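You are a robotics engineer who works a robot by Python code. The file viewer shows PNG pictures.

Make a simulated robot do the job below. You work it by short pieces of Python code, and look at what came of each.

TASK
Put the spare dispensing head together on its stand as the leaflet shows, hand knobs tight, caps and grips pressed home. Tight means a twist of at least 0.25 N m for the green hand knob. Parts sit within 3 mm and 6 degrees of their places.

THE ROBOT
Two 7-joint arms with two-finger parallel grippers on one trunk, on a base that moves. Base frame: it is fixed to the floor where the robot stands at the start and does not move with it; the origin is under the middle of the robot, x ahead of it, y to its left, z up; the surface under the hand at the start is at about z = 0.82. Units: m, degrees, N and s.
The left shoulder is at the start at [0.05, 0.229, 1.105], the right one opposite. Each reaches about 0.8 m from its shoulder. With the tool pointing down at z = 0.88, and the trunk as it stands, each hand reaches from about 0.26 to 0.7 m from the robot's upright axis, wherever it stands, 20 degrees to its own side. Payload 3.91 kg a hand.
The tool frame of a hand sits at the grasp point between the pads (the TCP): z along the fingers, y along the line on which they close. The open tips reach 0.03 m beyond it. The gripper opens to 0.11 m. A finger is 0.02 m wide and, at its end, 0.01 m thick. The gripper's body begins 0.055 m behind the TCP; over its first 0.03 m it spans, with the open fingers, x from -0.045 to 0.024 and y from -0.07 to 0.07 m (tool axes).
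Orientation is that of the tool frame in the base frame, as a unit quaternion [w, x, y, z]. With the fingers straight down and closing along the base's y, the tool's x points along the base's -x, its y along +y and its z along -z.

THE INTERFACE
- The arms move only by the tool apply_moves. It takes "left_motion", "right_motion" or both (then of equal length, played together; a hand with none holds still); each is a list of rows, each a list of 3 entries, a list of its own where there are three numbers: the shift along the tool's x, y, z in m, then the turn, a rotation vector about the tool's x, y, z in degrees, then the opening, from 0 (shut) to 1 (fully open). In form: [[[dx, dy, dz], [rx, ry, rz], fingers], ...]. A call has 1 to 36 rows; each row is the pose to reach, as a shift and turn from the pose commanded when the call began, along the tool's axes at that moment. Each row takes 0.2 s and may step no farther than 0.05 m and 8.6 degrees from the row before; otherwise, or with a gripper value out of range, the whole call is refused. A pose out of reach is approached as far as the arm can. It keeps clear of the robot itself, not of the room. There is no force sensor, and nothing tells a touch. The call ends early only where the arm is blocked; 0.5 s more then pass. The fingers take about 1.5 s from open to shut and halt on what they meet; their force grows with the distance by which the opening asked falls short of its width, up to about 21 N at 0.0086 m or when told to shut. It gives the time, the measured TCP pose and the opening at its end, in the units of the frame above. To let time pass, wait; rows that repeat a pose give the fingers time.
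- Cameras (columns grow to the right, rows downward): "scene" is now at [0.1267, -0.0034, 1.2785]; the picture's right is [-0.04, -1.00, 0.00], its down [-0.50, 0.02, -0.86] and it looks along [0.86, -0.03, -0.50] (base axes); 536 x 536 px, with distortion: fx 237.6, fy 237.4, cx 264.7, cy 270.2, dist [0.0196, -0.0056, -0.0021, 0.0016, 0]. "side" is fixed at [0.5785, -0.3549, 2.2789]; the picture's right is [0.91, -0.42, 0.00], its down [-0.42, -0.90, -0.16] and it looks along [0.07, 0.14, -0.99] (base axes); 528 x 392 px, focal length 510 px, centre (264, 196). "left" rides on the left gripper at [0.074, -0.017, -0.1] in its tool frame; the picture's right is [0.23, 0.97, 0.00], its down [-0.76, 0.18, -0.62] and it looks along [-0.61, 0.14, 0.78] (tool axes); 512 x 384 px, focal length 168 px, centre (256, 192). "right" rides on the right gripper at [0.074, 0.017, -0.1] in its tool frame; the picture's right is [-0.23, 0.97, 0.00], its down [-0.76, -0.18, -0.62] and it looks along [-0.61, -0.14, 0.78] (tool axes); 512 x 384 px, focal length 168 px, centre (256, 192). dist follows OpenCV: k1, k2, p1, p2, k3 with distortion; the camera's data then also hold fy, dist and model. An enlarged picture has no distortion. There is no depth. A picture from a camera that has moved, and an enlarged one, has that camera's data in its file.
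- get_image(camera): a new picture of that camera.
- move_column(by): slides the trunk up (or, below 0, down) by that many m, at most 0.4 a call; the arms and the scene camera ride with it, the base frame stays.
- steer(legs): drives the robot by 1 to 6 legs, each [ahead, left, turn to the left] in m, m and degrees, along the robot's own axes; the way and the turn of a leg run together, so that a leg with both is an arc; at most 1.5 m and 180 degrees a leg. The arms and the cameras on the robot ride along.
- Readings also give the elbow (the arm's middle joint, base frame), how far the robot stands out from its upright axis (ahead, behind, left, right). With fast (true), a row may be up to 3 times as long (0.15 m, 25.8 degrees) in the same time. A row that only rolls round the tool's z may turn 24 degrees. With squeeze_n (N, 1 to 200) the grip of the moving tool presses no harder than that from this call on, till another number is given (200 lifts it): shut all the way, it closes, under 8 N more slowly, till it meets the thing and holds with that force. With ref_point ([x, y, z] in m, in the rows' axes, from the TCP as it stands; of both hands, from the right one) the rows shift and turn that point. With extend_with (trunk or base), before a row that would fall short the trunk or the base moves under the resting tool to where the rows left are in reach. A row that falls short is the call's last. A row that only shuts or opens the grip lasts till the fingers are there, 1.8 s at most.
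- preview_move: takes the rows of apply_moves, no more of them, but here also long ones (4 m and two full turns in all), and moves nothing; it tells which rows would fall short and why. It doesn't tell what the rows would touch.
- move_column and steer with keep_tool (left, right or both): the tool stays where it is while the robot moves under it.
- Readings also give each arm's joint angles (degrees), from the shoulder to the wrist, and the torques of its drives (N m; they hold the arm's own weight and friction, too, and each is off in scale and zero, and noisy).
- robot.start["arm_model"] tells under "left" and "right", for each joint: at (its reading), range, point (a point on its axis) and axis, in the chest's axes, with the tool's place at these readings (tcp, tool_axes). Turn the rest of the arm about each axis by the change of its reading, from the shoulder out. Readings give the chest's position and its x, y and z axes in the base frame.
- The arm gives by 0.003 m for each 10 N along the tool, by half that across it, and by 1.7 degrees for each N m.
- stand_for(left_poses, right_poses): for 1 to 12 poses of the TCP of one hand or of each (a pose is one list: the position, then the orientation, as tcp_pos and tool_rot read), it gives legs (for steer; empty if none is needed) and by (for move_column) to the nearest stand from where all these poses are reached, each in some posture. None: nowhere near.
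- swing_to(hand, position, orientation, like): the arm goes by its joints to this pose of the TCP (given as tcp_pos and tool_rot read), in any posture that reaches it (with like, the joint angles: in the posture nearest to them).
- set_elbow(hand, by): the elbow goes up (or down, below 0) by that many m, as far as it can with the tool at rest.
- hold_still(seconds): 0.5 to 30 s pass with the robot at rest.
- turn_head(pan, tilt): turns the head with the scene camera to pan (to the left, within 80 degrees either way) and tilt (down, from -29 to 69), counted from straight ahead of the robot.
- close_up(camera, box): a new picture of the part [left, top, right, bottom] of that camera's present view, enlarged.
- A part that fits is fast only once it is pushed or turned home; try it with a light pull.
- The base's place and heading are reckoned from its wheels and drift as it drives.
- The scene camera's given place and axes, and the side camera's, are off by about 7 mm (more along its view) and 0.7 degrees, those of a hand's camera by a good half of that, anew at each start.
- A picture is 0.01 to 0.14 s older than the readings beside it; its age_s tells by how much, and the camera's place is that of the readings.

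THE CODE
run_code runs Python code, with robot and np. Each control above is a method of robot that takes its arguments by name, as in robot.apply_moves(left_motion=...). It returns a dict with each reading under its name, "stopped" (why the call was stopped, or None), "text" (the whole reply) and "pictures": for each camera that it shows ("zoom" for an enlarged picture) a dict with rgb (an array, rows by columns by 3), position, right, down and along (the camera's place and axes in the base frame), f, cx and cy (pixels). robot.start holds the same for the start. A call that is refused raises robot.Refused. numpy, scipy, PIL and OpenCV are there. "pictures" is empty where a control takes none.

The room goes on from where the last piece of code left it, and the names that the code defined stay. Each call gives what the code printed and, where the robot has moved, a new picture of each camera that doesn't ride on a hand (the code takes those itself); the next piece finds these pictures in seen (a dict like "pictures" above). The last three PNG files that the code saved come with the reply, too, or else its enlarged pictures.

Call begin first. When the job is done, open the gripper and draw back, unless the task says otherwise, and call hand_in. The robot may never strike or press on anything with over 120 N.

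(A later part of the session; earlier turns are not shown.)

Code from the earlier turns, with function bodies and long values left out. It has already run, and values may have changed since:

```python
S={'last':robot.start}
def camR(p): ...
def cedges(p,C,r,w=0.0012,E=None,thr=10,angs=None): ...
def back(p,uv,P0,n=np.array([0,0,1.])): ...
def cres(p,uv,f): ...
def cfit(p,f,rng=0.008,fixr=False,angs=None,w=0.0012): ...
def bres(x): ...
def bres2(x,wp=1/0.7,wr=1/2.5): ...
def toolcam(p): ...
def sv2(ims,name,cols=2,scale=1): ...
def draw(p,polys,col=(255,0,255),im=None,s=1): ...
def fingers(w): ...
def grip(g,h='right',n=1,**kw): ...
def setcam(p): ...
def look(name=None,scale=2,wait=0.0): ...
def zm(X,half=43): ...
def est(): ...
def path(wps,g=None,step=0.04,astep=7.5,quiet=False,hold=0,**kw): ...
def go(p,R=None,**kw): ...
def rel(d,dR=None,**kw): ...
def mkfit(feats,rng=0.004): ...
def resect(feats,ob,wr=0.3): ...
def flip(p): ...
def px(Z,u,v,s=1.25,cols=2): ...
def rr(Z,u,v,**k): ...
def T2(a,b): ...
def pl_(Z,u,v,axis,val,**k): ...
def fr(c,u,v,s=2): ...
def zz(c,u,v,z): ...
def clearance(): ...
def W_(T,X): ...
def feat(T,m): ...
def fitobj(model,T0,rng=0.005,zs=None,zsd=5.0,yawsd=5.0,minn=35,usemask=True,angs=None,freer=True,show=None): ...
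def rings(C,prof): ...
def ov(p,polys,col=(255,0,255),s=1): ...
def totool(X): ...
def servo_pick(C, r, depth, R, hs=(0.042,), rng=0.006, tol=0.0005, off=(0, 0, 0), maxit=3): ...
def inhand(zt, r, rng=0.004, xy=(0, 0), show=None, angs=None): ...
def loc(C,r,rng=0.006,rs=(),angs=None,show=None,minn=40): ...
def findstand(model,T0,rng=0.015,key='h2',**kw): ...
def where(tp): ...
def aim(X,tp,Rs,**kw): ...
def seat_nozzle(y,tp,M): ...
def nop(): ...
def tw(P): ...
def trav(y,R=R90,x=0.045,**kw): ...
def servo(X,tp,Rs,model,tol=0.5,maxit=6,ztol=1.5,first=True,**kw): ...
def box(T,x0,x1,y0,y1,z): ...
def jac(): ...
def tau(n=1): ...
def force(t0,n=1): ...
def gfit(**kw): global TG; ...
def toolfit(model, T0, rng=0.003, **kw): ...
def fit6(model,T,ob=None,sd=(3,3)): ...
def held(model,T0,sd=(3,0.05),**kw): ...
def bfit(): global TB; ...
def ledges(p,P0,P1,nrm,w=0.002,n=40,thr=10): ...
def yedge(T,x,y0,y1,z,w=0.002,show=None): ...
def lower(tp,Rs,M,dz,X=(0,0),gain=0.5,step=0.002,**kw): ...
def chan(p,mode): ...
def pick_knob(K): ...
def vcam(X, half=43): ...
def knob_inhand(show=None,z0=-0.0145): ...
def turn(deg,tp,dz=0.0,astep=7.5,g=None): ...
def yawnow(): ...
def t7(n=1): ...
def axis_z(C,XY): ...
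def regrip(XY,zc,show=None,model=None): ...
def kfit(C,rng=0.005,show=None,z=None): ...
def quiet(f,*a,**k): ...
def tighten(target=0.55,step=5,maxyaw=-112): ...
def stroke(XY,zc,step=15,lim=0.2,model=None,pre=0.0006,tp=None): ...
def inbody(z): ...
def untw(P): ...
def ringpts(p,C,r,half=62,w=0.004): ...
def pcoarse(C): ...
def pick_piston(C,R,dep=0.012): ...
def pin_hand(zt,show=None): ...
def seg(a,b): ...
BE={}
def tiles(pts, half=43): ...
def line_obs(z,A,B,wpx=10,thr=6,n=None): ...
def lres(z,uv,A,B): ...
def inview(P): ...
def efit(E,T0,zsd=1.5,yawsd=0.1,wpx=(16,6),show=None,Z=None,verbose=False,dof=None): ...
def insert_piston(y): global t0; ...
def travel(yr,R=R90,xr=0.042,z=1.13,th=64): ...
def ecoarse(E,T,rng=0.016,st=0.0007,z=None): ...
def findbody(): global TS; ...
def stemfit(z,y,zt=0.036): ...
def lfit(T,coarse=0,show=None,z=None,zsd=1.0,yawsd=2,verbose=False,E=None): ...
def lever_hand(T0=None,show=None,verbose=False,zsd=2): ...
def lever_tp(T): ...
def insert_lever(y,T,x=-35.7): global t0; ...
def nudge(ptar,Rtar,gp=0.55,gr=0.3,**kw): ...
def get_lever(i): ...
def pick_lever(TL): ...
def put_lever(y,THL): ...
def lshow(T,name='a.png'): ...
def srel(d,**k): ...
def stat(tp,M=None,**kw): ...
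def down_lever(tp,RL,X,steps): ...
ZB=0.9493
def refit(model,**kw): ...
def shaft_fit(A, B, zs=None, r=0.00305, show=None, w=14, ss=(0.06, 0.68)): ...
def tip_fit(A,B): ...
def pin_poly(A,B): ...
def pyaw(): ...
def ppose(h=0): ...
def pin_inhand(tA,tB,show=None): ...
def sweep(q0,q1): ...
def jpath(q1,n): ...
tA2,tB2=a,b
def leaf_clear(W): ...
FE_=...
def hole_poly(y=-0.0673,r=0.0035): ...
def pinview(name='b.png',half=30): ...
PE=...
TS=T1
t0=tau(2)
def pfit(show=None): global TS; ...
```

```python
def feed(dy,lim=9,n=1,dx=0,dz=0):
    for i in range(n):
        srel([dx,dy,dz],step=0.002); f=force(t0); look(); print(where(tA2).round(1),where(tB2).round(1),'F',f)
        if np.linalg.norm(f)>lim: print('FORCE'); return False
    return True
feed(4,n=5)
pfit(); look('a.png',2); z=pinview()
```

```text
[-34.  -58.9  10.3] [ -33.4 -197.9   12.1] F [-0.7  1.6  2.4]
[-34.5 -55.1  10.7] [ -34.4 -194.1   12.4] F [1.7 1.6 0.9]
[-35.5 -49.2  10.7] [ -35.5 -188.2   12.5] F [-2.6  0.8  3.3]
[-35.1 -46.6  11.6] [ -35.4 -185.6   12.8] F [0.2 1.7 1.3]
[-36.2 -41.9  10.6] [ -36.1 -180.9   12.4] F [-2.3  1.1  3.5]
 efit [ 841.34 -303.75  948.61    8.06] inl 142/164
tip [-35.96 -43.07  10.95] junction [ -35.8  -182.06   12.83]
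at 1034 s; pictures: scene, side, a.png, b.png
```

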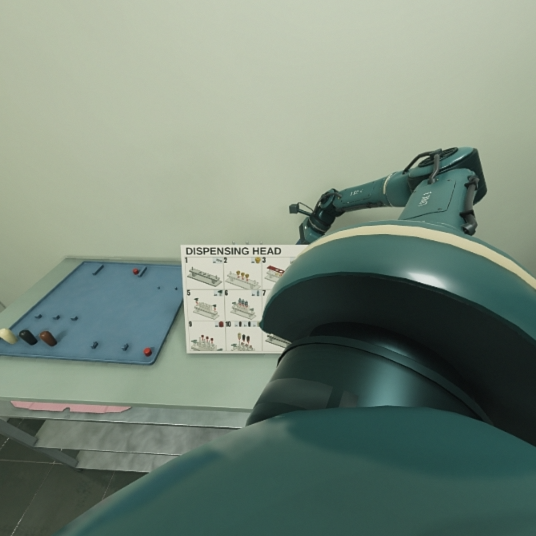

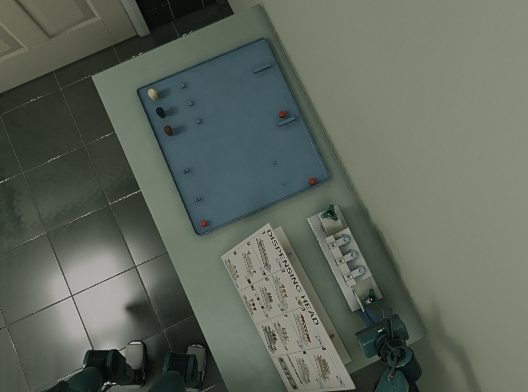

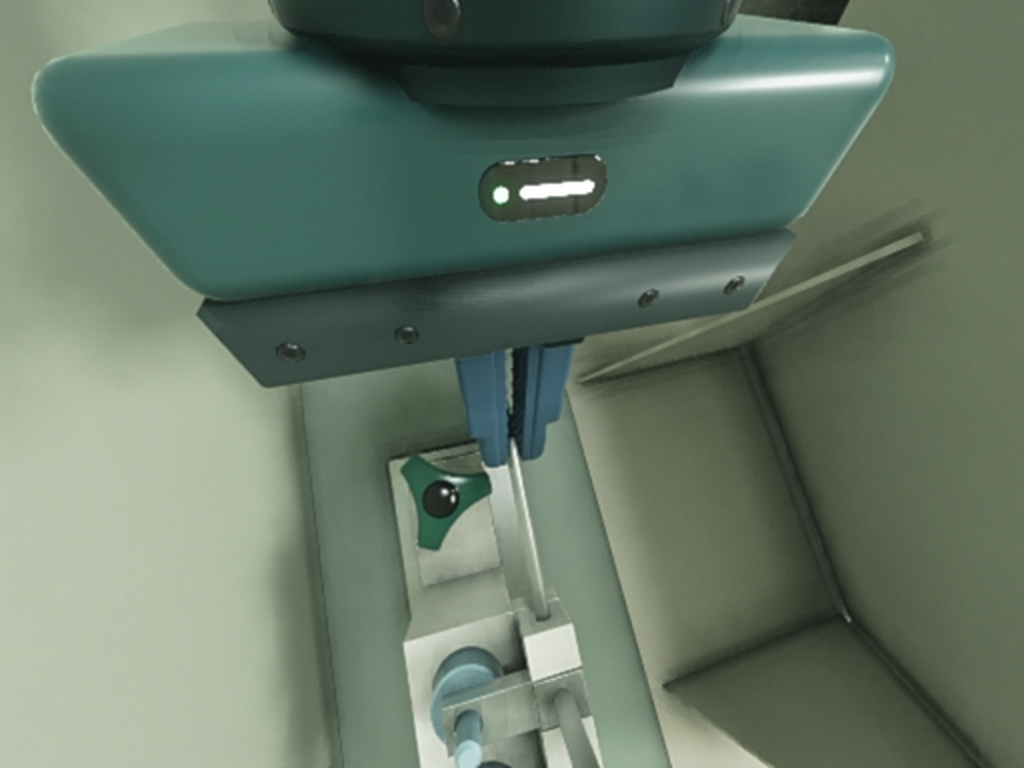

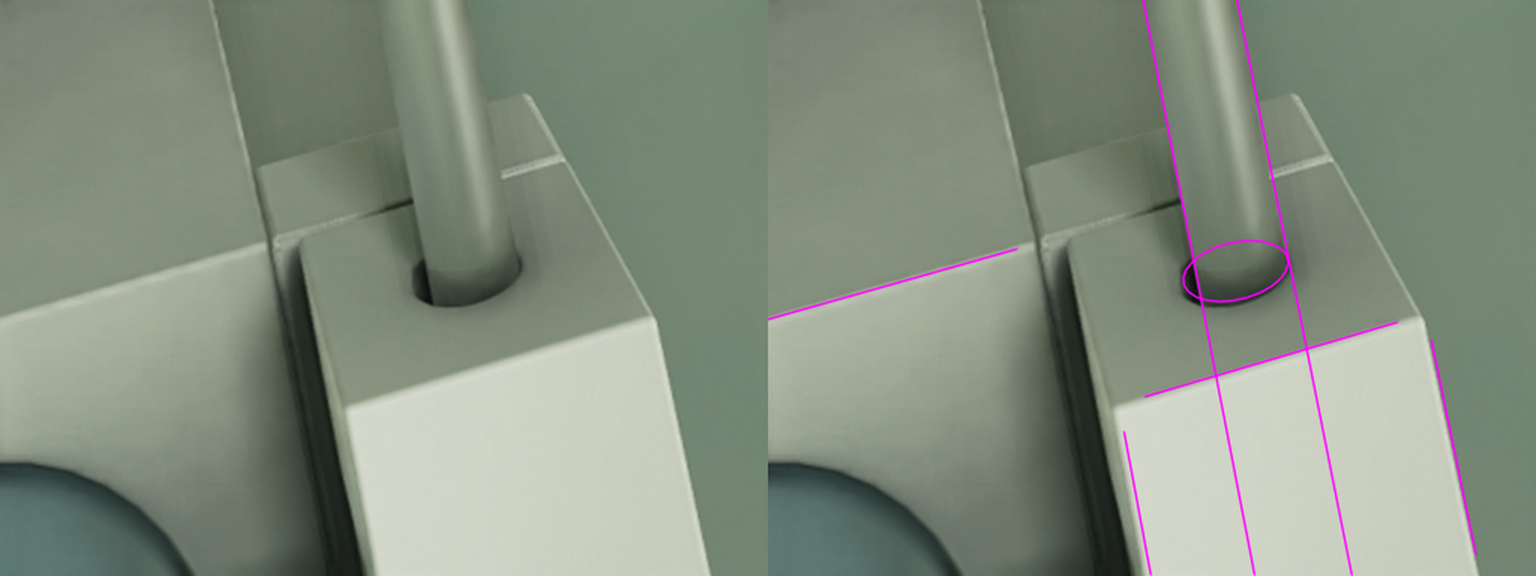

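```python
def feed2(n,dy=4,lim=9):
    for i in range(n):
        a,b=where(tA2),where(tB2); s=(a[1]+67.3)/139; m=a+(b-a)*s   # axis point at lug mouth
        dx=np.clip((-35.3-m[0])*0.4,-0.4,0.4); dz=np.clip((10.7-m[2])*0.3,-0.3,0.3)
        srel([dx,dy,dz],step=0.002); f=force(t0); quiet(pfit); print(where(tA2).round(1),where(tB2).round(1),'F',f,S['inl'])
        if np.linalg.norm(f)>lim: print('FORCE'); return False
    return True
feed2(6)
look('a.png',2); z=pinview()
```

```text
tip [-34.88 -38.08   9.96] junction [ -34.82 -177.07   11.75]
[-34.9 -38.1  10. ] [ -34.8 -177.1   11.7] F [0.4 2.  2.6] 103
tip [-35.71 -35.67  11.15] junction [ -35.84 -174.65   13.15]
[-35.7 -35.7  11.2] [ -35.8 -174.7   13.2] F [-1.9  1.   3.6] 134
tip [-35.95 -27.09  11.83] junction [ -35.66 -166.09   13.  ]
[-35.9 -27.1  11.8] [ -35.7 -166.1   13. ] F [-0.4  1.6  1.5] 87
tip [-35.76 -24.65  10.83] junction [ -35.61 -163.64   12.06]
[-35.8 -24.6  10.8] [ -35.6 -163.6   12.1] F [-0.4  1.5  1.3] 90
tip [-35.06 -20.06  10.49] junction [ -34.66 -159.05   11.65]
[-35.1 -20.1  10.5] [ -34.7 -159.1   11.7] F [0.6 1.9 1.3] 79
tip [-34.88 -19.84  10.87] junction [ -34.7  -158.83   12.01]
[-34.9 -19.8  10.9] [ -34.7 -158.8   12. ] F [-1.1  1.7  2. ] 123
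at 1039 s; pictures: scene, side, a.png, b.png
```

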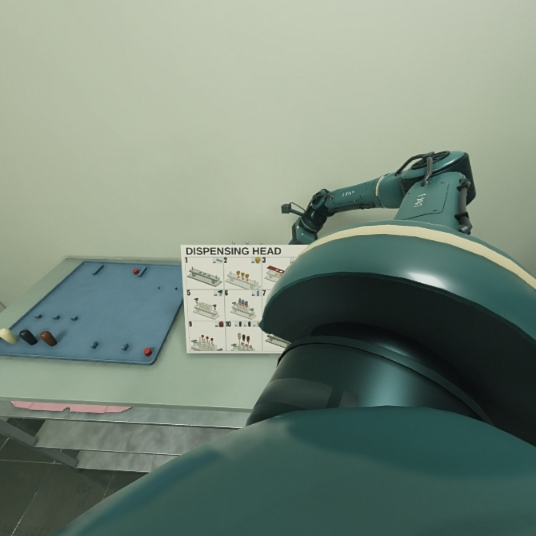

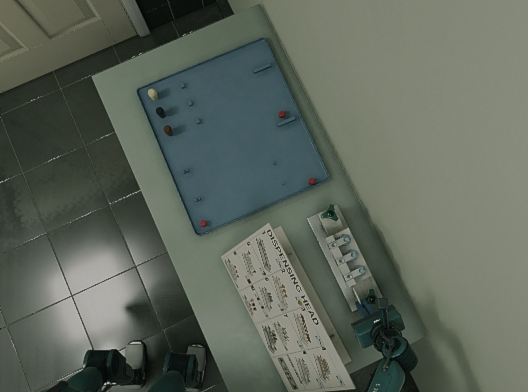

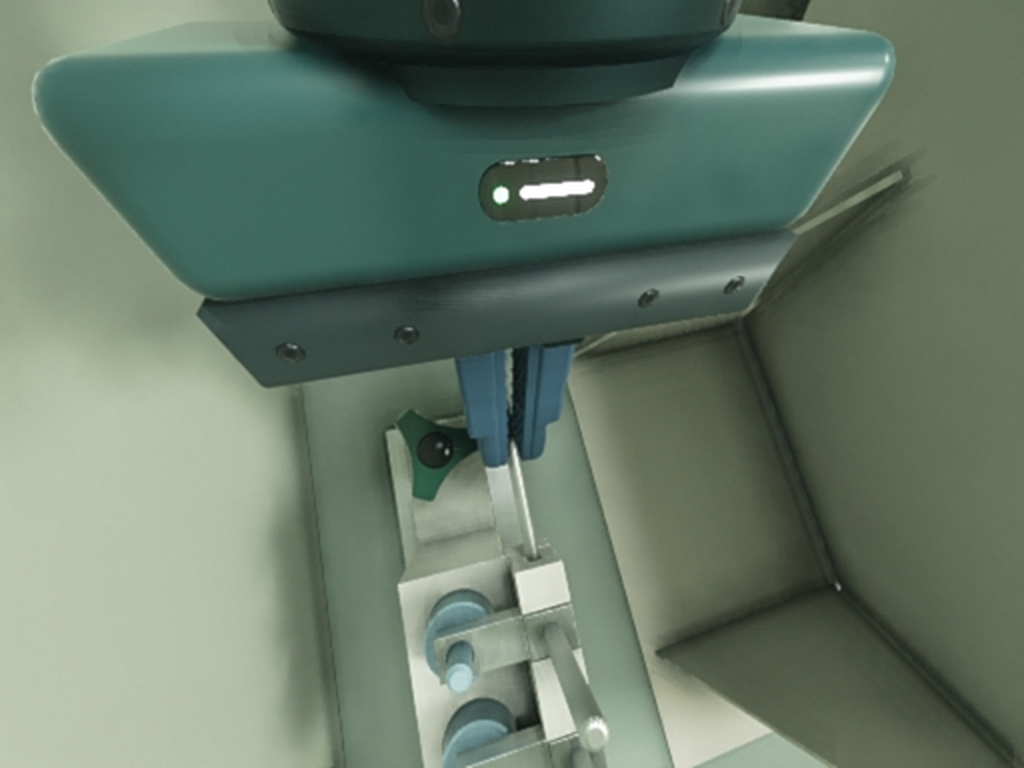

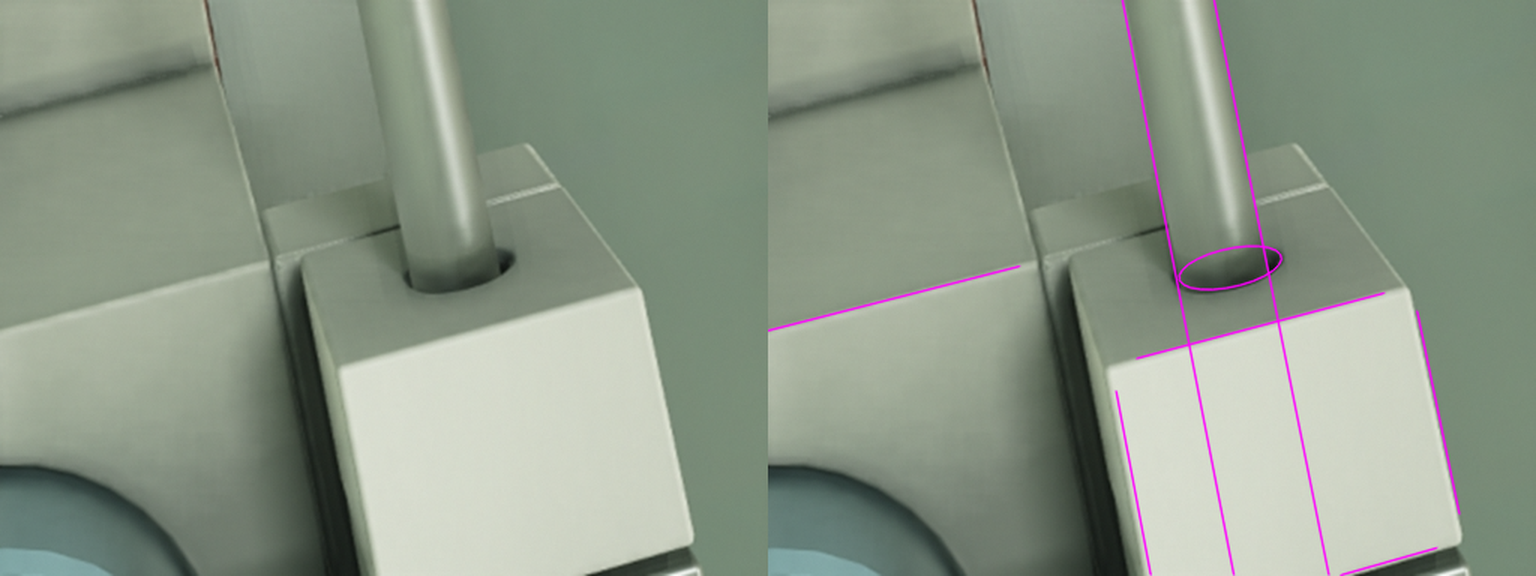

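```python
def pfit(show=None):
    global TS
    look(); TS[2]=ZB
    E={k:v for k,v in {**BE,**FE_}.items() if k not in('ff','ff2') and k[0]!='r'}
    TS=efit(E,TS,zsd=0.4,yawsd=0.2,wpx=(16,6),verbose=False,show=show)
feed2(8)
look('a.png',2); z=pinview(); print(clearance())
```

```text
[-35.7 -15.4  10.6] [ -35.9 -154.4   11.8] F [-3.6  0.8  3.4] 162
[-35.8 -11.8  10. ] [ -35.7 -150.8   11.3] F [-2.7  0.9  2.7] 174
[-35.4  -8.   10.6] [ -35.3 -147.    11.9] F [-0.2  1.7  1.1] 172
[-35.7  -4.5  10. ] [ -35.8 -143.5   11.4] F [-3.4  1.6  3.4] 174
[-34.8   1.   10.3] [ -34.3 -138.    11.5] F [0.3 2.4 2.8] 163
[-35.5   4.5  10.2] [ -35.6 -134.5   11.5] F [-0.9  2.   2.7] 201
[-34.7   8.7  10. ] [ -35.  -130.3   11.1] F [-4.4  0.6  4.4] 212
[-35.6  13.   10.4] [ -36.  -126.    11.8] F [-5.  -0.3  5.1] 212
0.118
at 1046 s; pictures: scene, side, a.png, b.png
```

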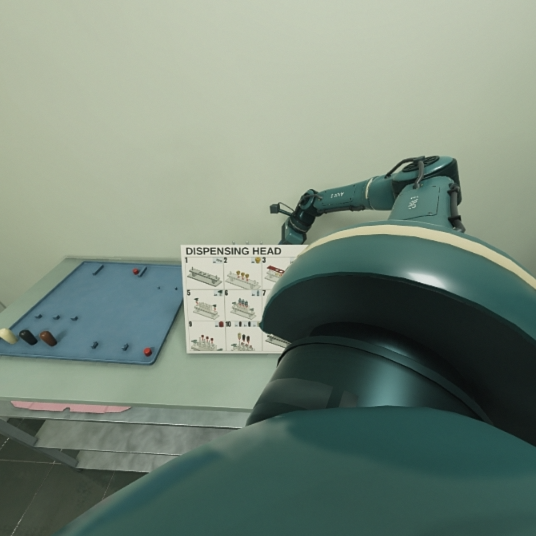

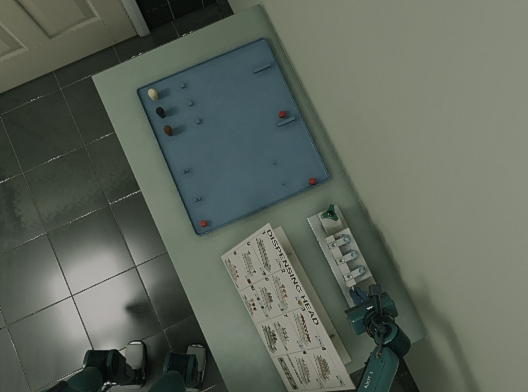

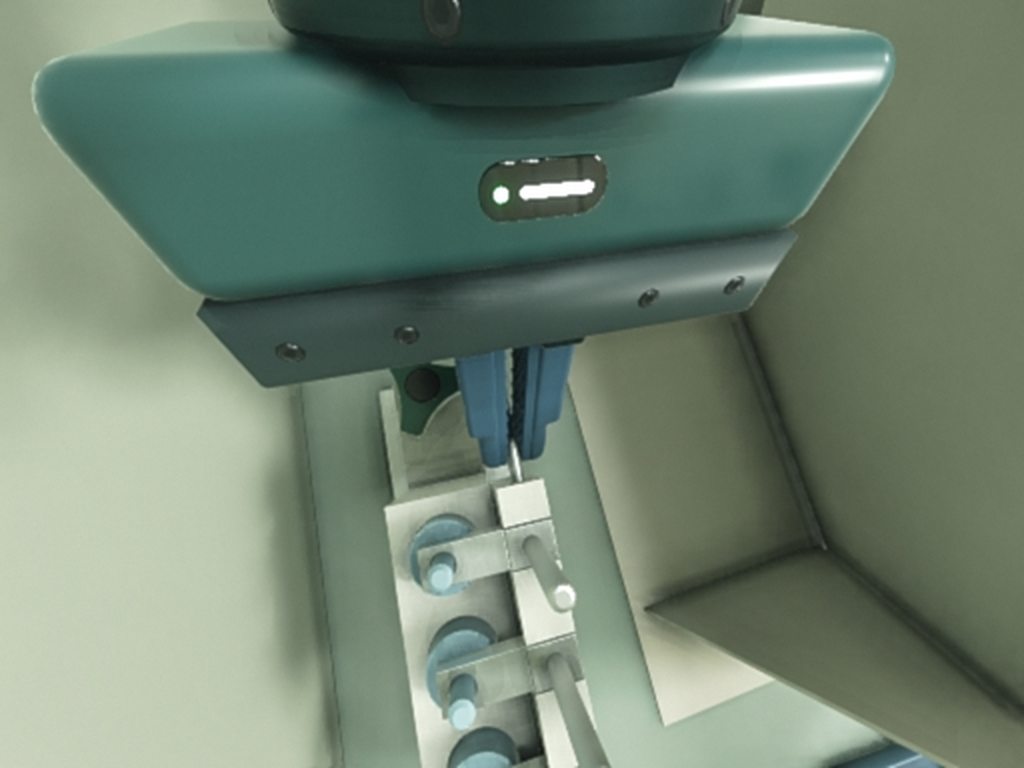

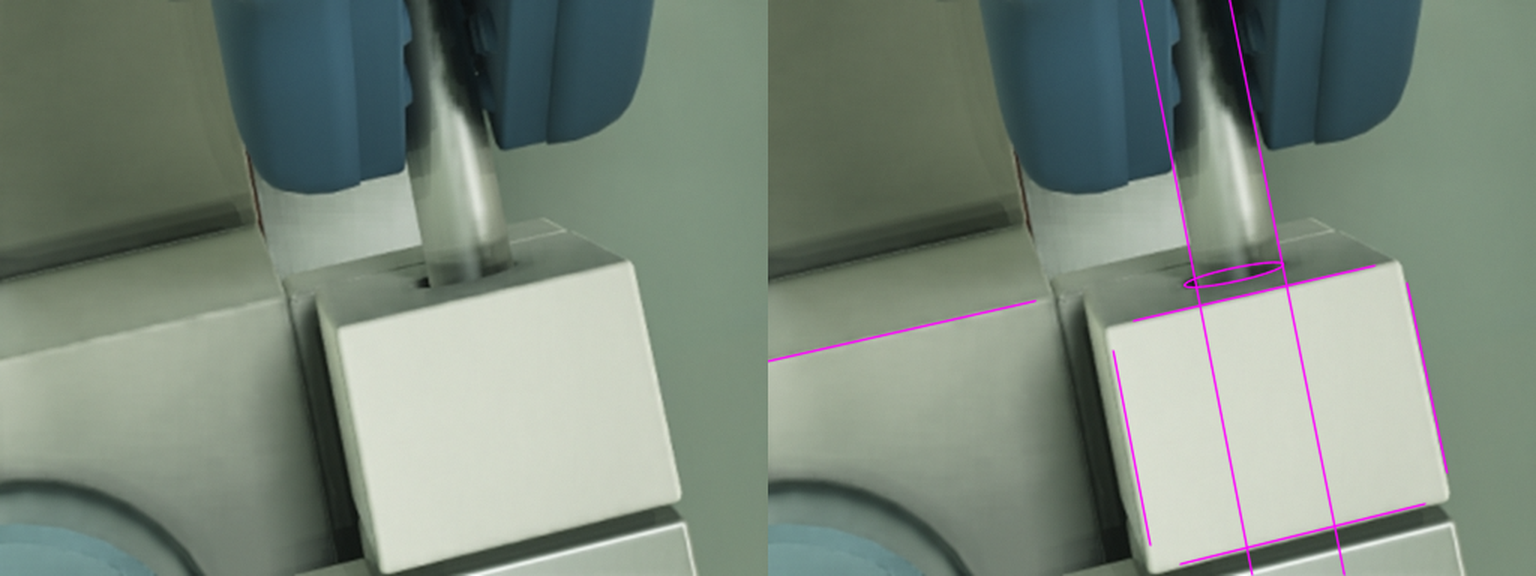

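```python
grip(0.32)
srel([0,-50,0],step=0.01)
pfit(); print(where(tA2),S['inl']); look('a.png',2)
z=zm(W_(TS,[-0.0355,-0.125,0.0107]),45)
def head_poly(yj):
    P=[]
    for y in (yj,yj-0.0195):
        P.append([W_(TS,[-0.0355+0.0085*np.cos(t),y,0.0107+0.0085*np.sin(t)]) for t in np.linspace(0,2*np.pi,25)])
    return P
sv2([np.asarray(z['rgb'])[::-1,::-1],ov(z,head_poly(-0.126))],'b.png',2)
```

```text
width 0.0354 None
 efit [ 841.73 -303.97  949.01    8.14] inl 122/164
[-36.8596072  -36.76731997   9.88555408] 122
at 1048 s; pictures: scene, side, a.png, b.png
```

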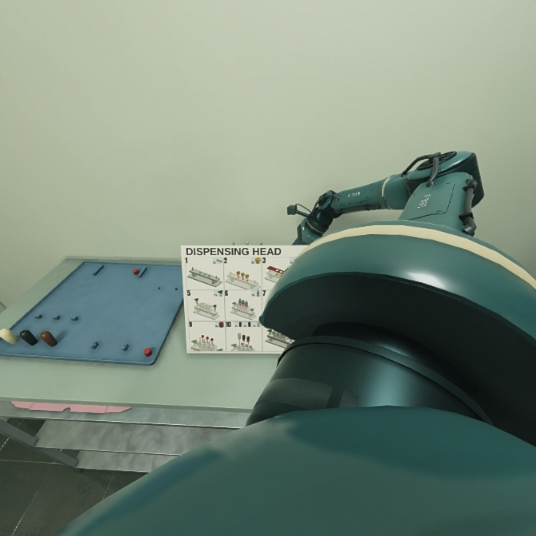

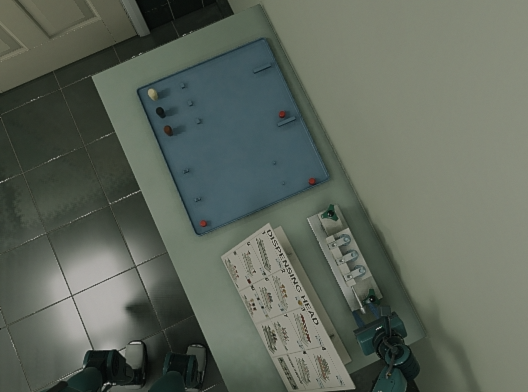

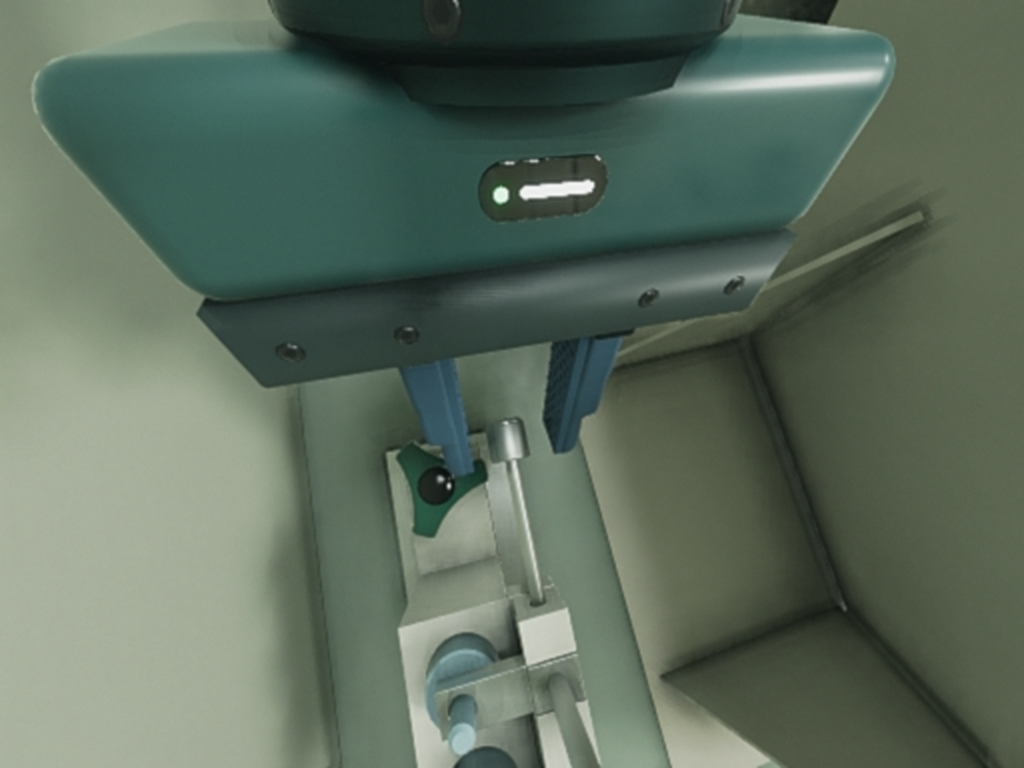

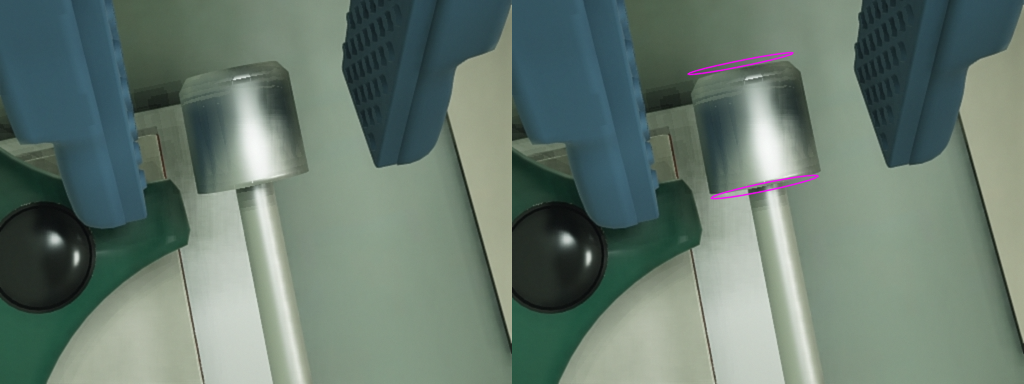

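```python
srel([1.2,-5.5,-0.5],step=0.004); quiet(pfit); print(where(tA2))
t0=tau(2)
grip(0.0); quiet(pfit); print(where(tA2),force(t0))
w=where(tA2); OFF=13-w[1]; print(OFF)
look('a.png',2)
z=zm(W_(TS,[-0.0355,-0.125,0.0107]),45)
sv2([np.asarray(z['rgb'])[::-1,::-1],ov(z,head_poly(-0.126))],'b.png',2)
```

```text
[-35.20892533 -43.5229166    9.15744686]
width 0.0168 None
[-35.2964895  -43.46594958   9.10337863] [ 1.2  0.6 -0.6]
56.46594957775245
at 1050 s; pictures: scene, side, a.png, b.png
```

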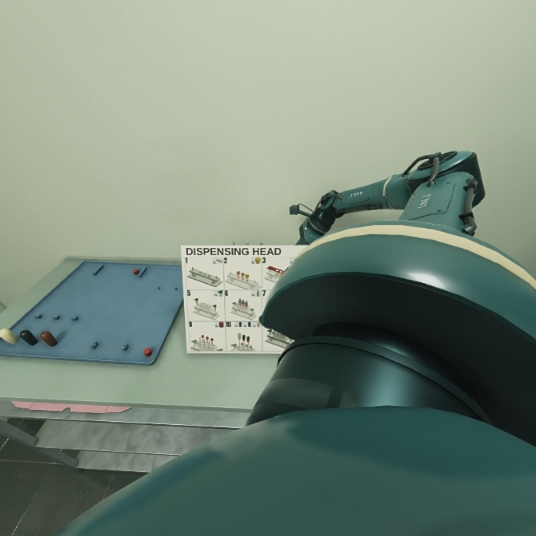

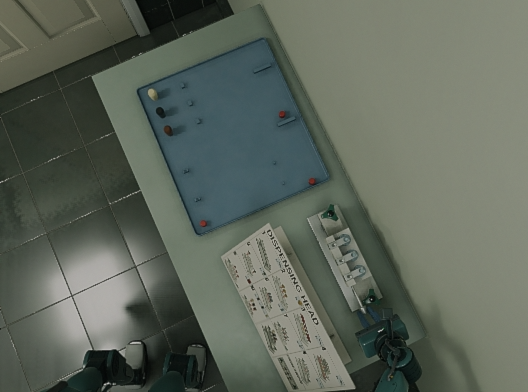

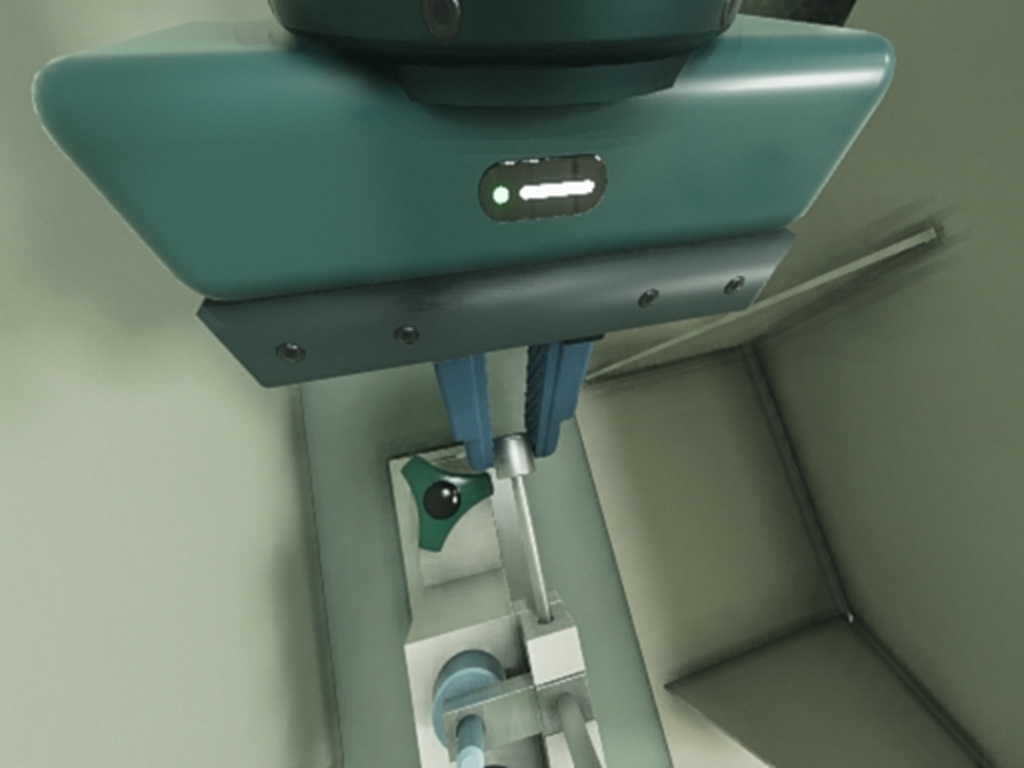

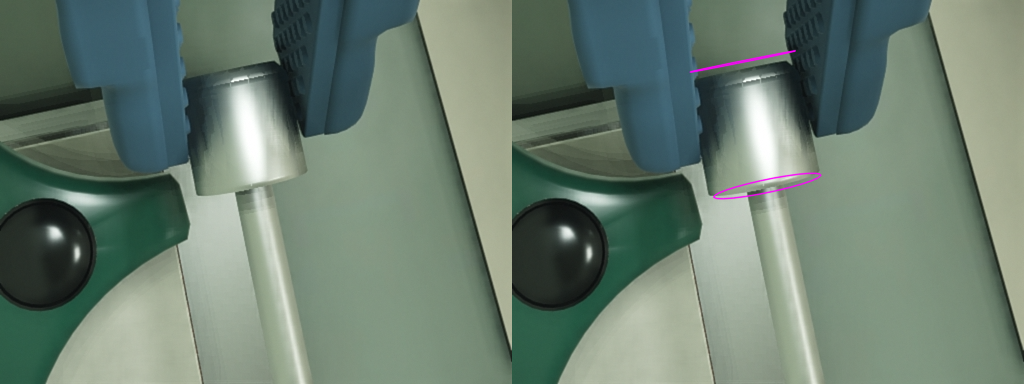

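```python
tG=np.array([0,0,0.025]); G0=where(tG); print(G0)
def feed3(n,dy=4,lim=10):
    for i in range(n):
        m=where(tG)
        dx=np.clip((G0[0]-m[0])*0.4,-0.4,0.4); dz=np.clip((G0[2]-m[2])*0.3,-0.3,0.3)
        srel([dx,dy,dz],step=0.002); f=force(t0); quiet(pfit); w=where(tG); print(w.round(1),'junction y',round(w[1]-G0[1]-126.2,1),'F',f,S['inl'])
        if np.linalg.norm(f)>lim: print('FORCE'); return False
    return True
feed3(12)
look('a.png',2); z=pinview(half=40)
```

```text
[ -34.94159997 -141.79345315    9.76684515]
[ -35.  -136.8    9. ] junction y -121.2 F [ 0.8  0.7 -0.5] 117
[ -34.1 -133.2    9.5] junction y -117.6 F [ 0.9  1.7 -0.1] 111
[ -34.2 -128.8    9.5] junction y -113.2 F [-0.2  0.9  0.3] 117
[ -34.5 -124.4   10.1] junction y -108.8 F [ 1.9  1.  -0.1] 122
[ -35.1 -121.9   10.3] junction y -106.3 F [ 2.2  1.8 -0.1] 135
[ -34.9 -117.7   10.1] junction y -102.1 F [-0.7  1.   1. ] 149
[ -34.4 -112.8   10.3] junction y -97.2 F [-0.8  0.7  1.1] 158
[ -34.6 -109.6   11. ] junction y -94.0 F [-0.4  1.2  1. ] 141
[ -34.3 -106.1   10. ] junction y -90.5 F [ 1.4  1.6 -1.8] 156
[ -35.3 -103.    10.1] junction y -87.4 F [-1.1  2.3 -0.7] 168
[-35.2 -98.4  10.3] junction y -82.8 F [ 0.5  3.  -1.7] 184
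[-35.6 -93.7  10.4] junction y -78.1 F [-3.9  1.   0.2] 206
at 1061 s; pictures: scene, side, a.png, b.png
```

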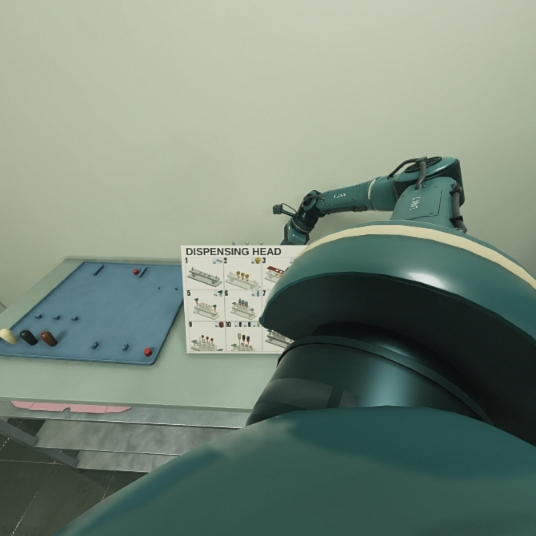

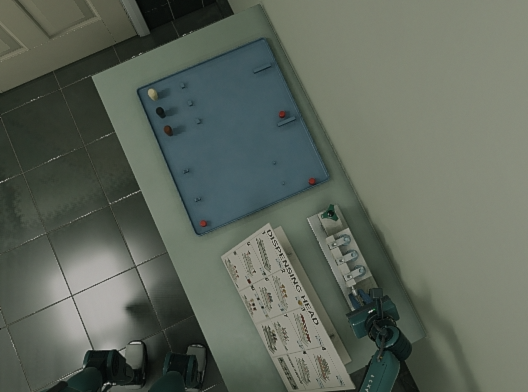

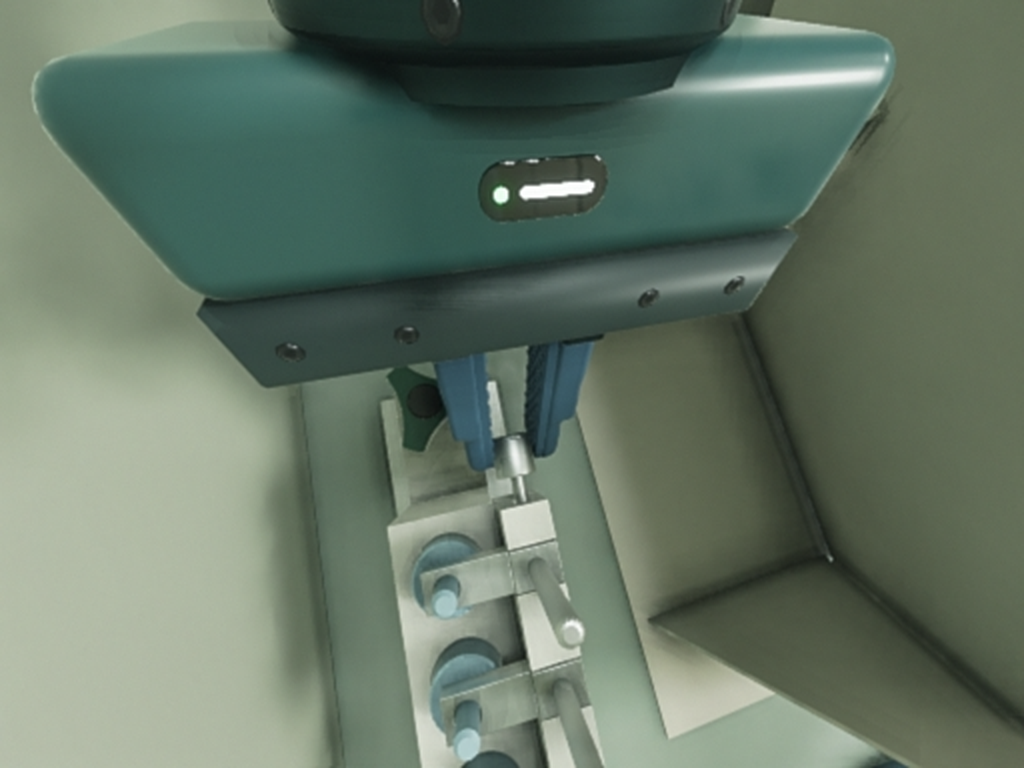

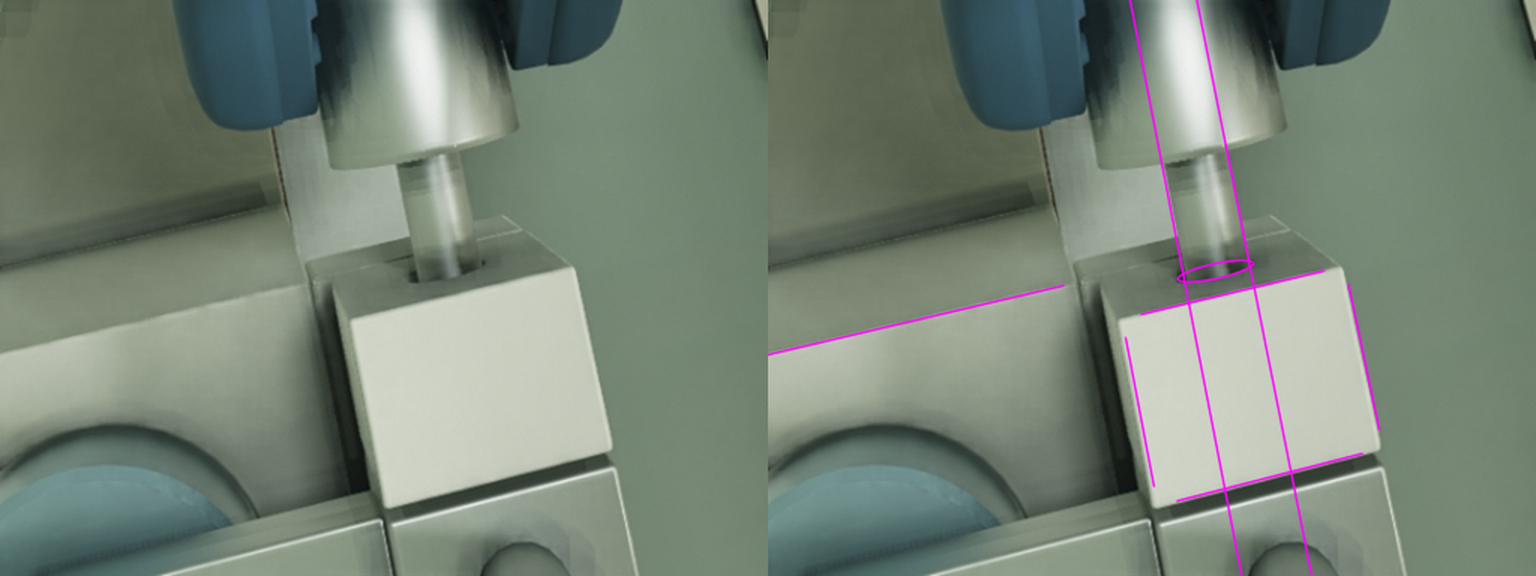

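```python
feed3(2,3.5,lim=7); feed3(4,1.2,lim=7)
z=pinview(half=40); print(TS)
```

```text
[-35.5 -90.   10.2] junction y -74.4 F [-4.1 -0.1  1.1] 174
[-35.7 -87.9  10.6] junction y -72.3 F [-2.6  1.9 -1.7] 209
[-35.2 -86.7  10.7] junction y -71.1 F [-0.8  2.3 -2. ] 223
[-34.8 -84.7  10.5] junction y -69.1 F [-4.5  0.8  0.4] 231
[-34.8 -84.4  10.5] junction y -68.8 F [-2.5  2.5 -1.4] 229
[-34.7 -83.3  10.4] junction y -67.7 F [-2.6  1.8 -2.8] 211
[ 0.84043988 -0.30305451  0.94848429  8.20851399]
at 1064 s; pictures: scene, side, b.png
```

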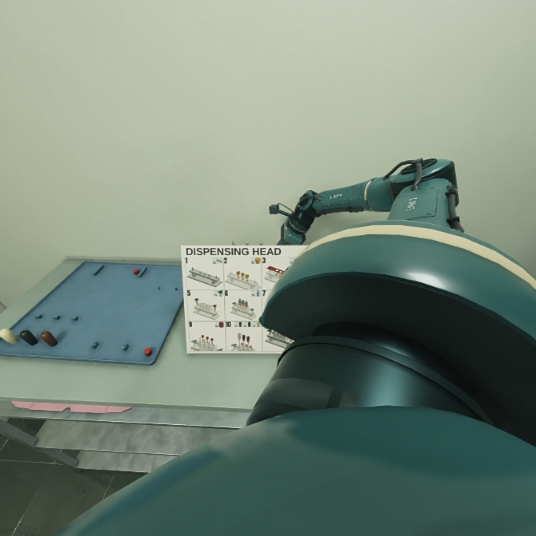

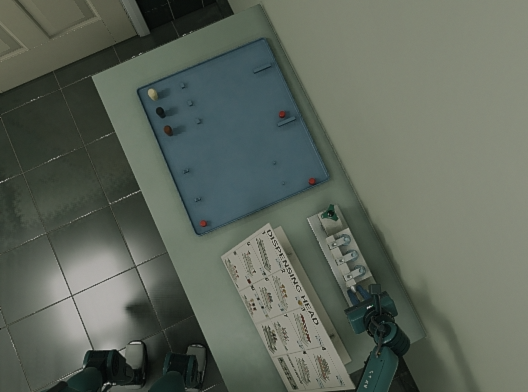

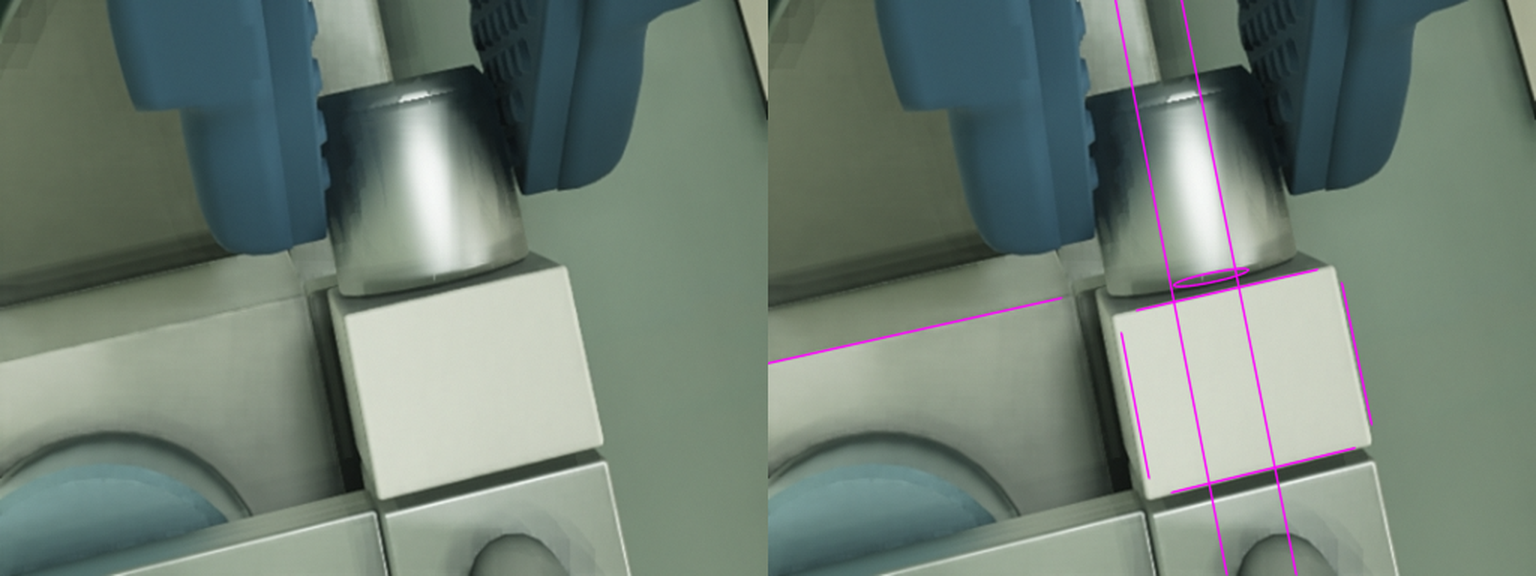

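```python
feed3(3,0.9,lim=8)
z=pinview(half=40); print(TS)
```

```text
[-34.8 -82.9  10.6] junction y -67.3 F [-3.3  3.3 -0.4] 238
[-34.9 -82.9  10.7] junction y -67.3 F [-3.5  5.  -0.2] 243
[-34.8 -82.9  10.7] junction y -67.3 F [-2.4  5.3 -1.8] 237
[ 0.8416877  -0.30401263  0.9491926   8.23818858]
at 1065 s; pictures: scene, side, b.png
```

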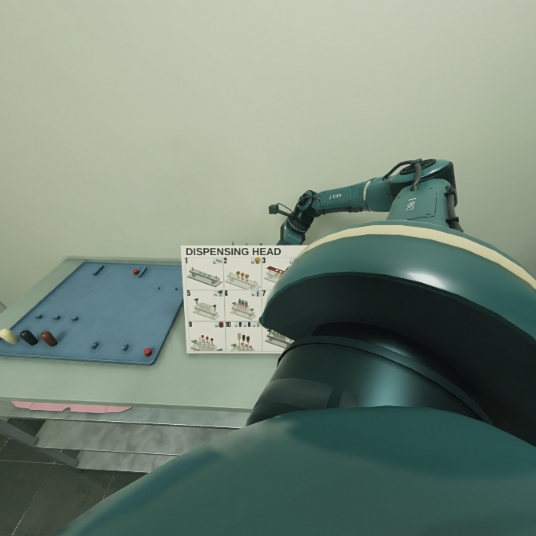

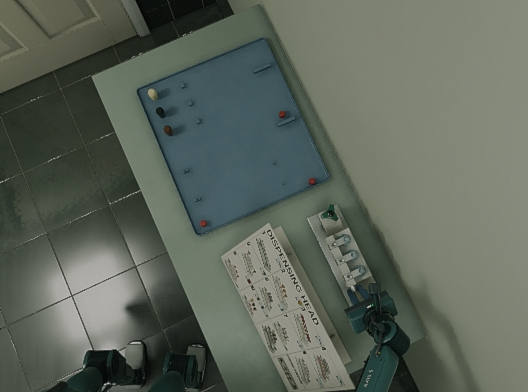

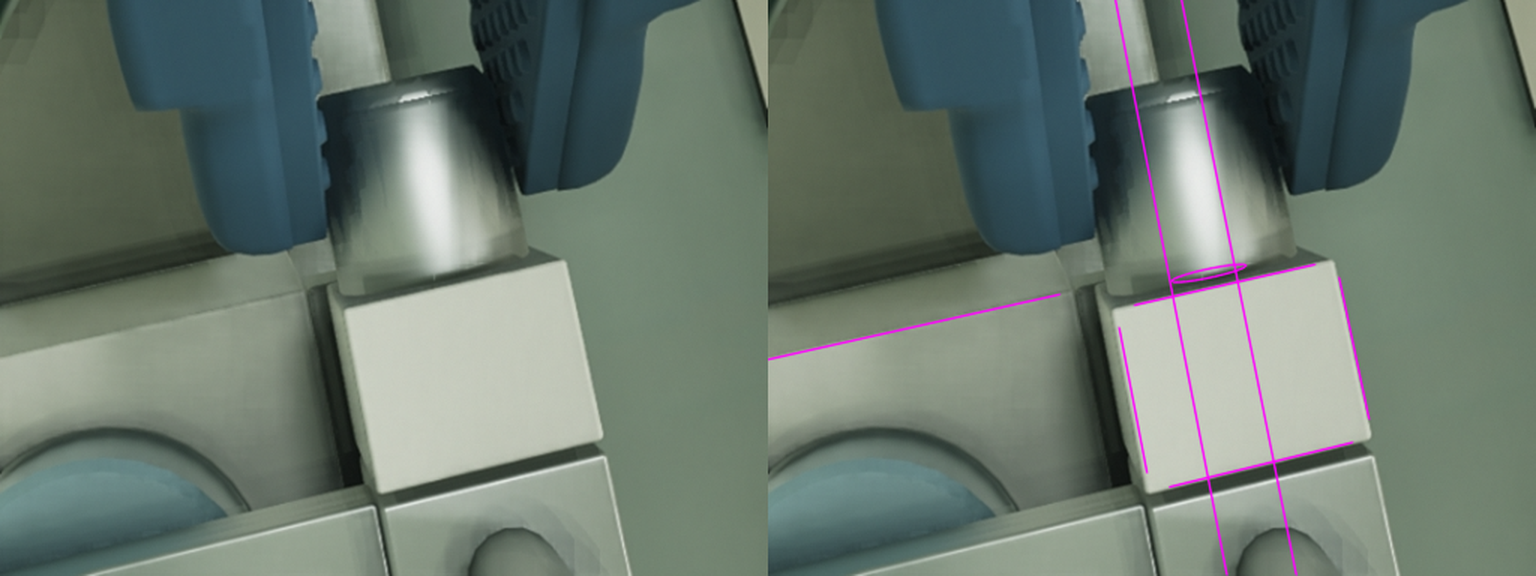

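```python
feed3(2,0.8,lim=11)
srel([0,-2.0,0],step=0.002); quiet(pfit); print(where(tG),force(t0))
grip(0.32)
srel([0,-12,12],step=0.006); quiet(pfit); z=pinview(half=40)
srel([0,-10,70],step=0.02); look('a.png',2); print(est(),clearance())
```

```text
[-34.8 -82.9  10.7] junction y -67.3 F [-7.4  4.3  1. ] 240
[-34.7 -82.9  10.7] junction y -67.3 F [-4.6  6.9 -1.7] 238
[-34.69114815 -82.86303703  10.66978639] [-6.   4.8  1.9]
width 0.0348 None
(array([ 0.82454698, -0.4221367 ,  1.05888664]), array([[-1.24066138e-01,  9.89769797e-01, -7.04509918e-02],
       [ 8.61729279e-01,  1.42673254e-01,  4.86895257e-01],
       [ 4.91965692e-01, -3.02467982e-04, -8.70614534e-01]])) 0.171
at 1070 s; pictures: scene, side, b.png, a.png
```

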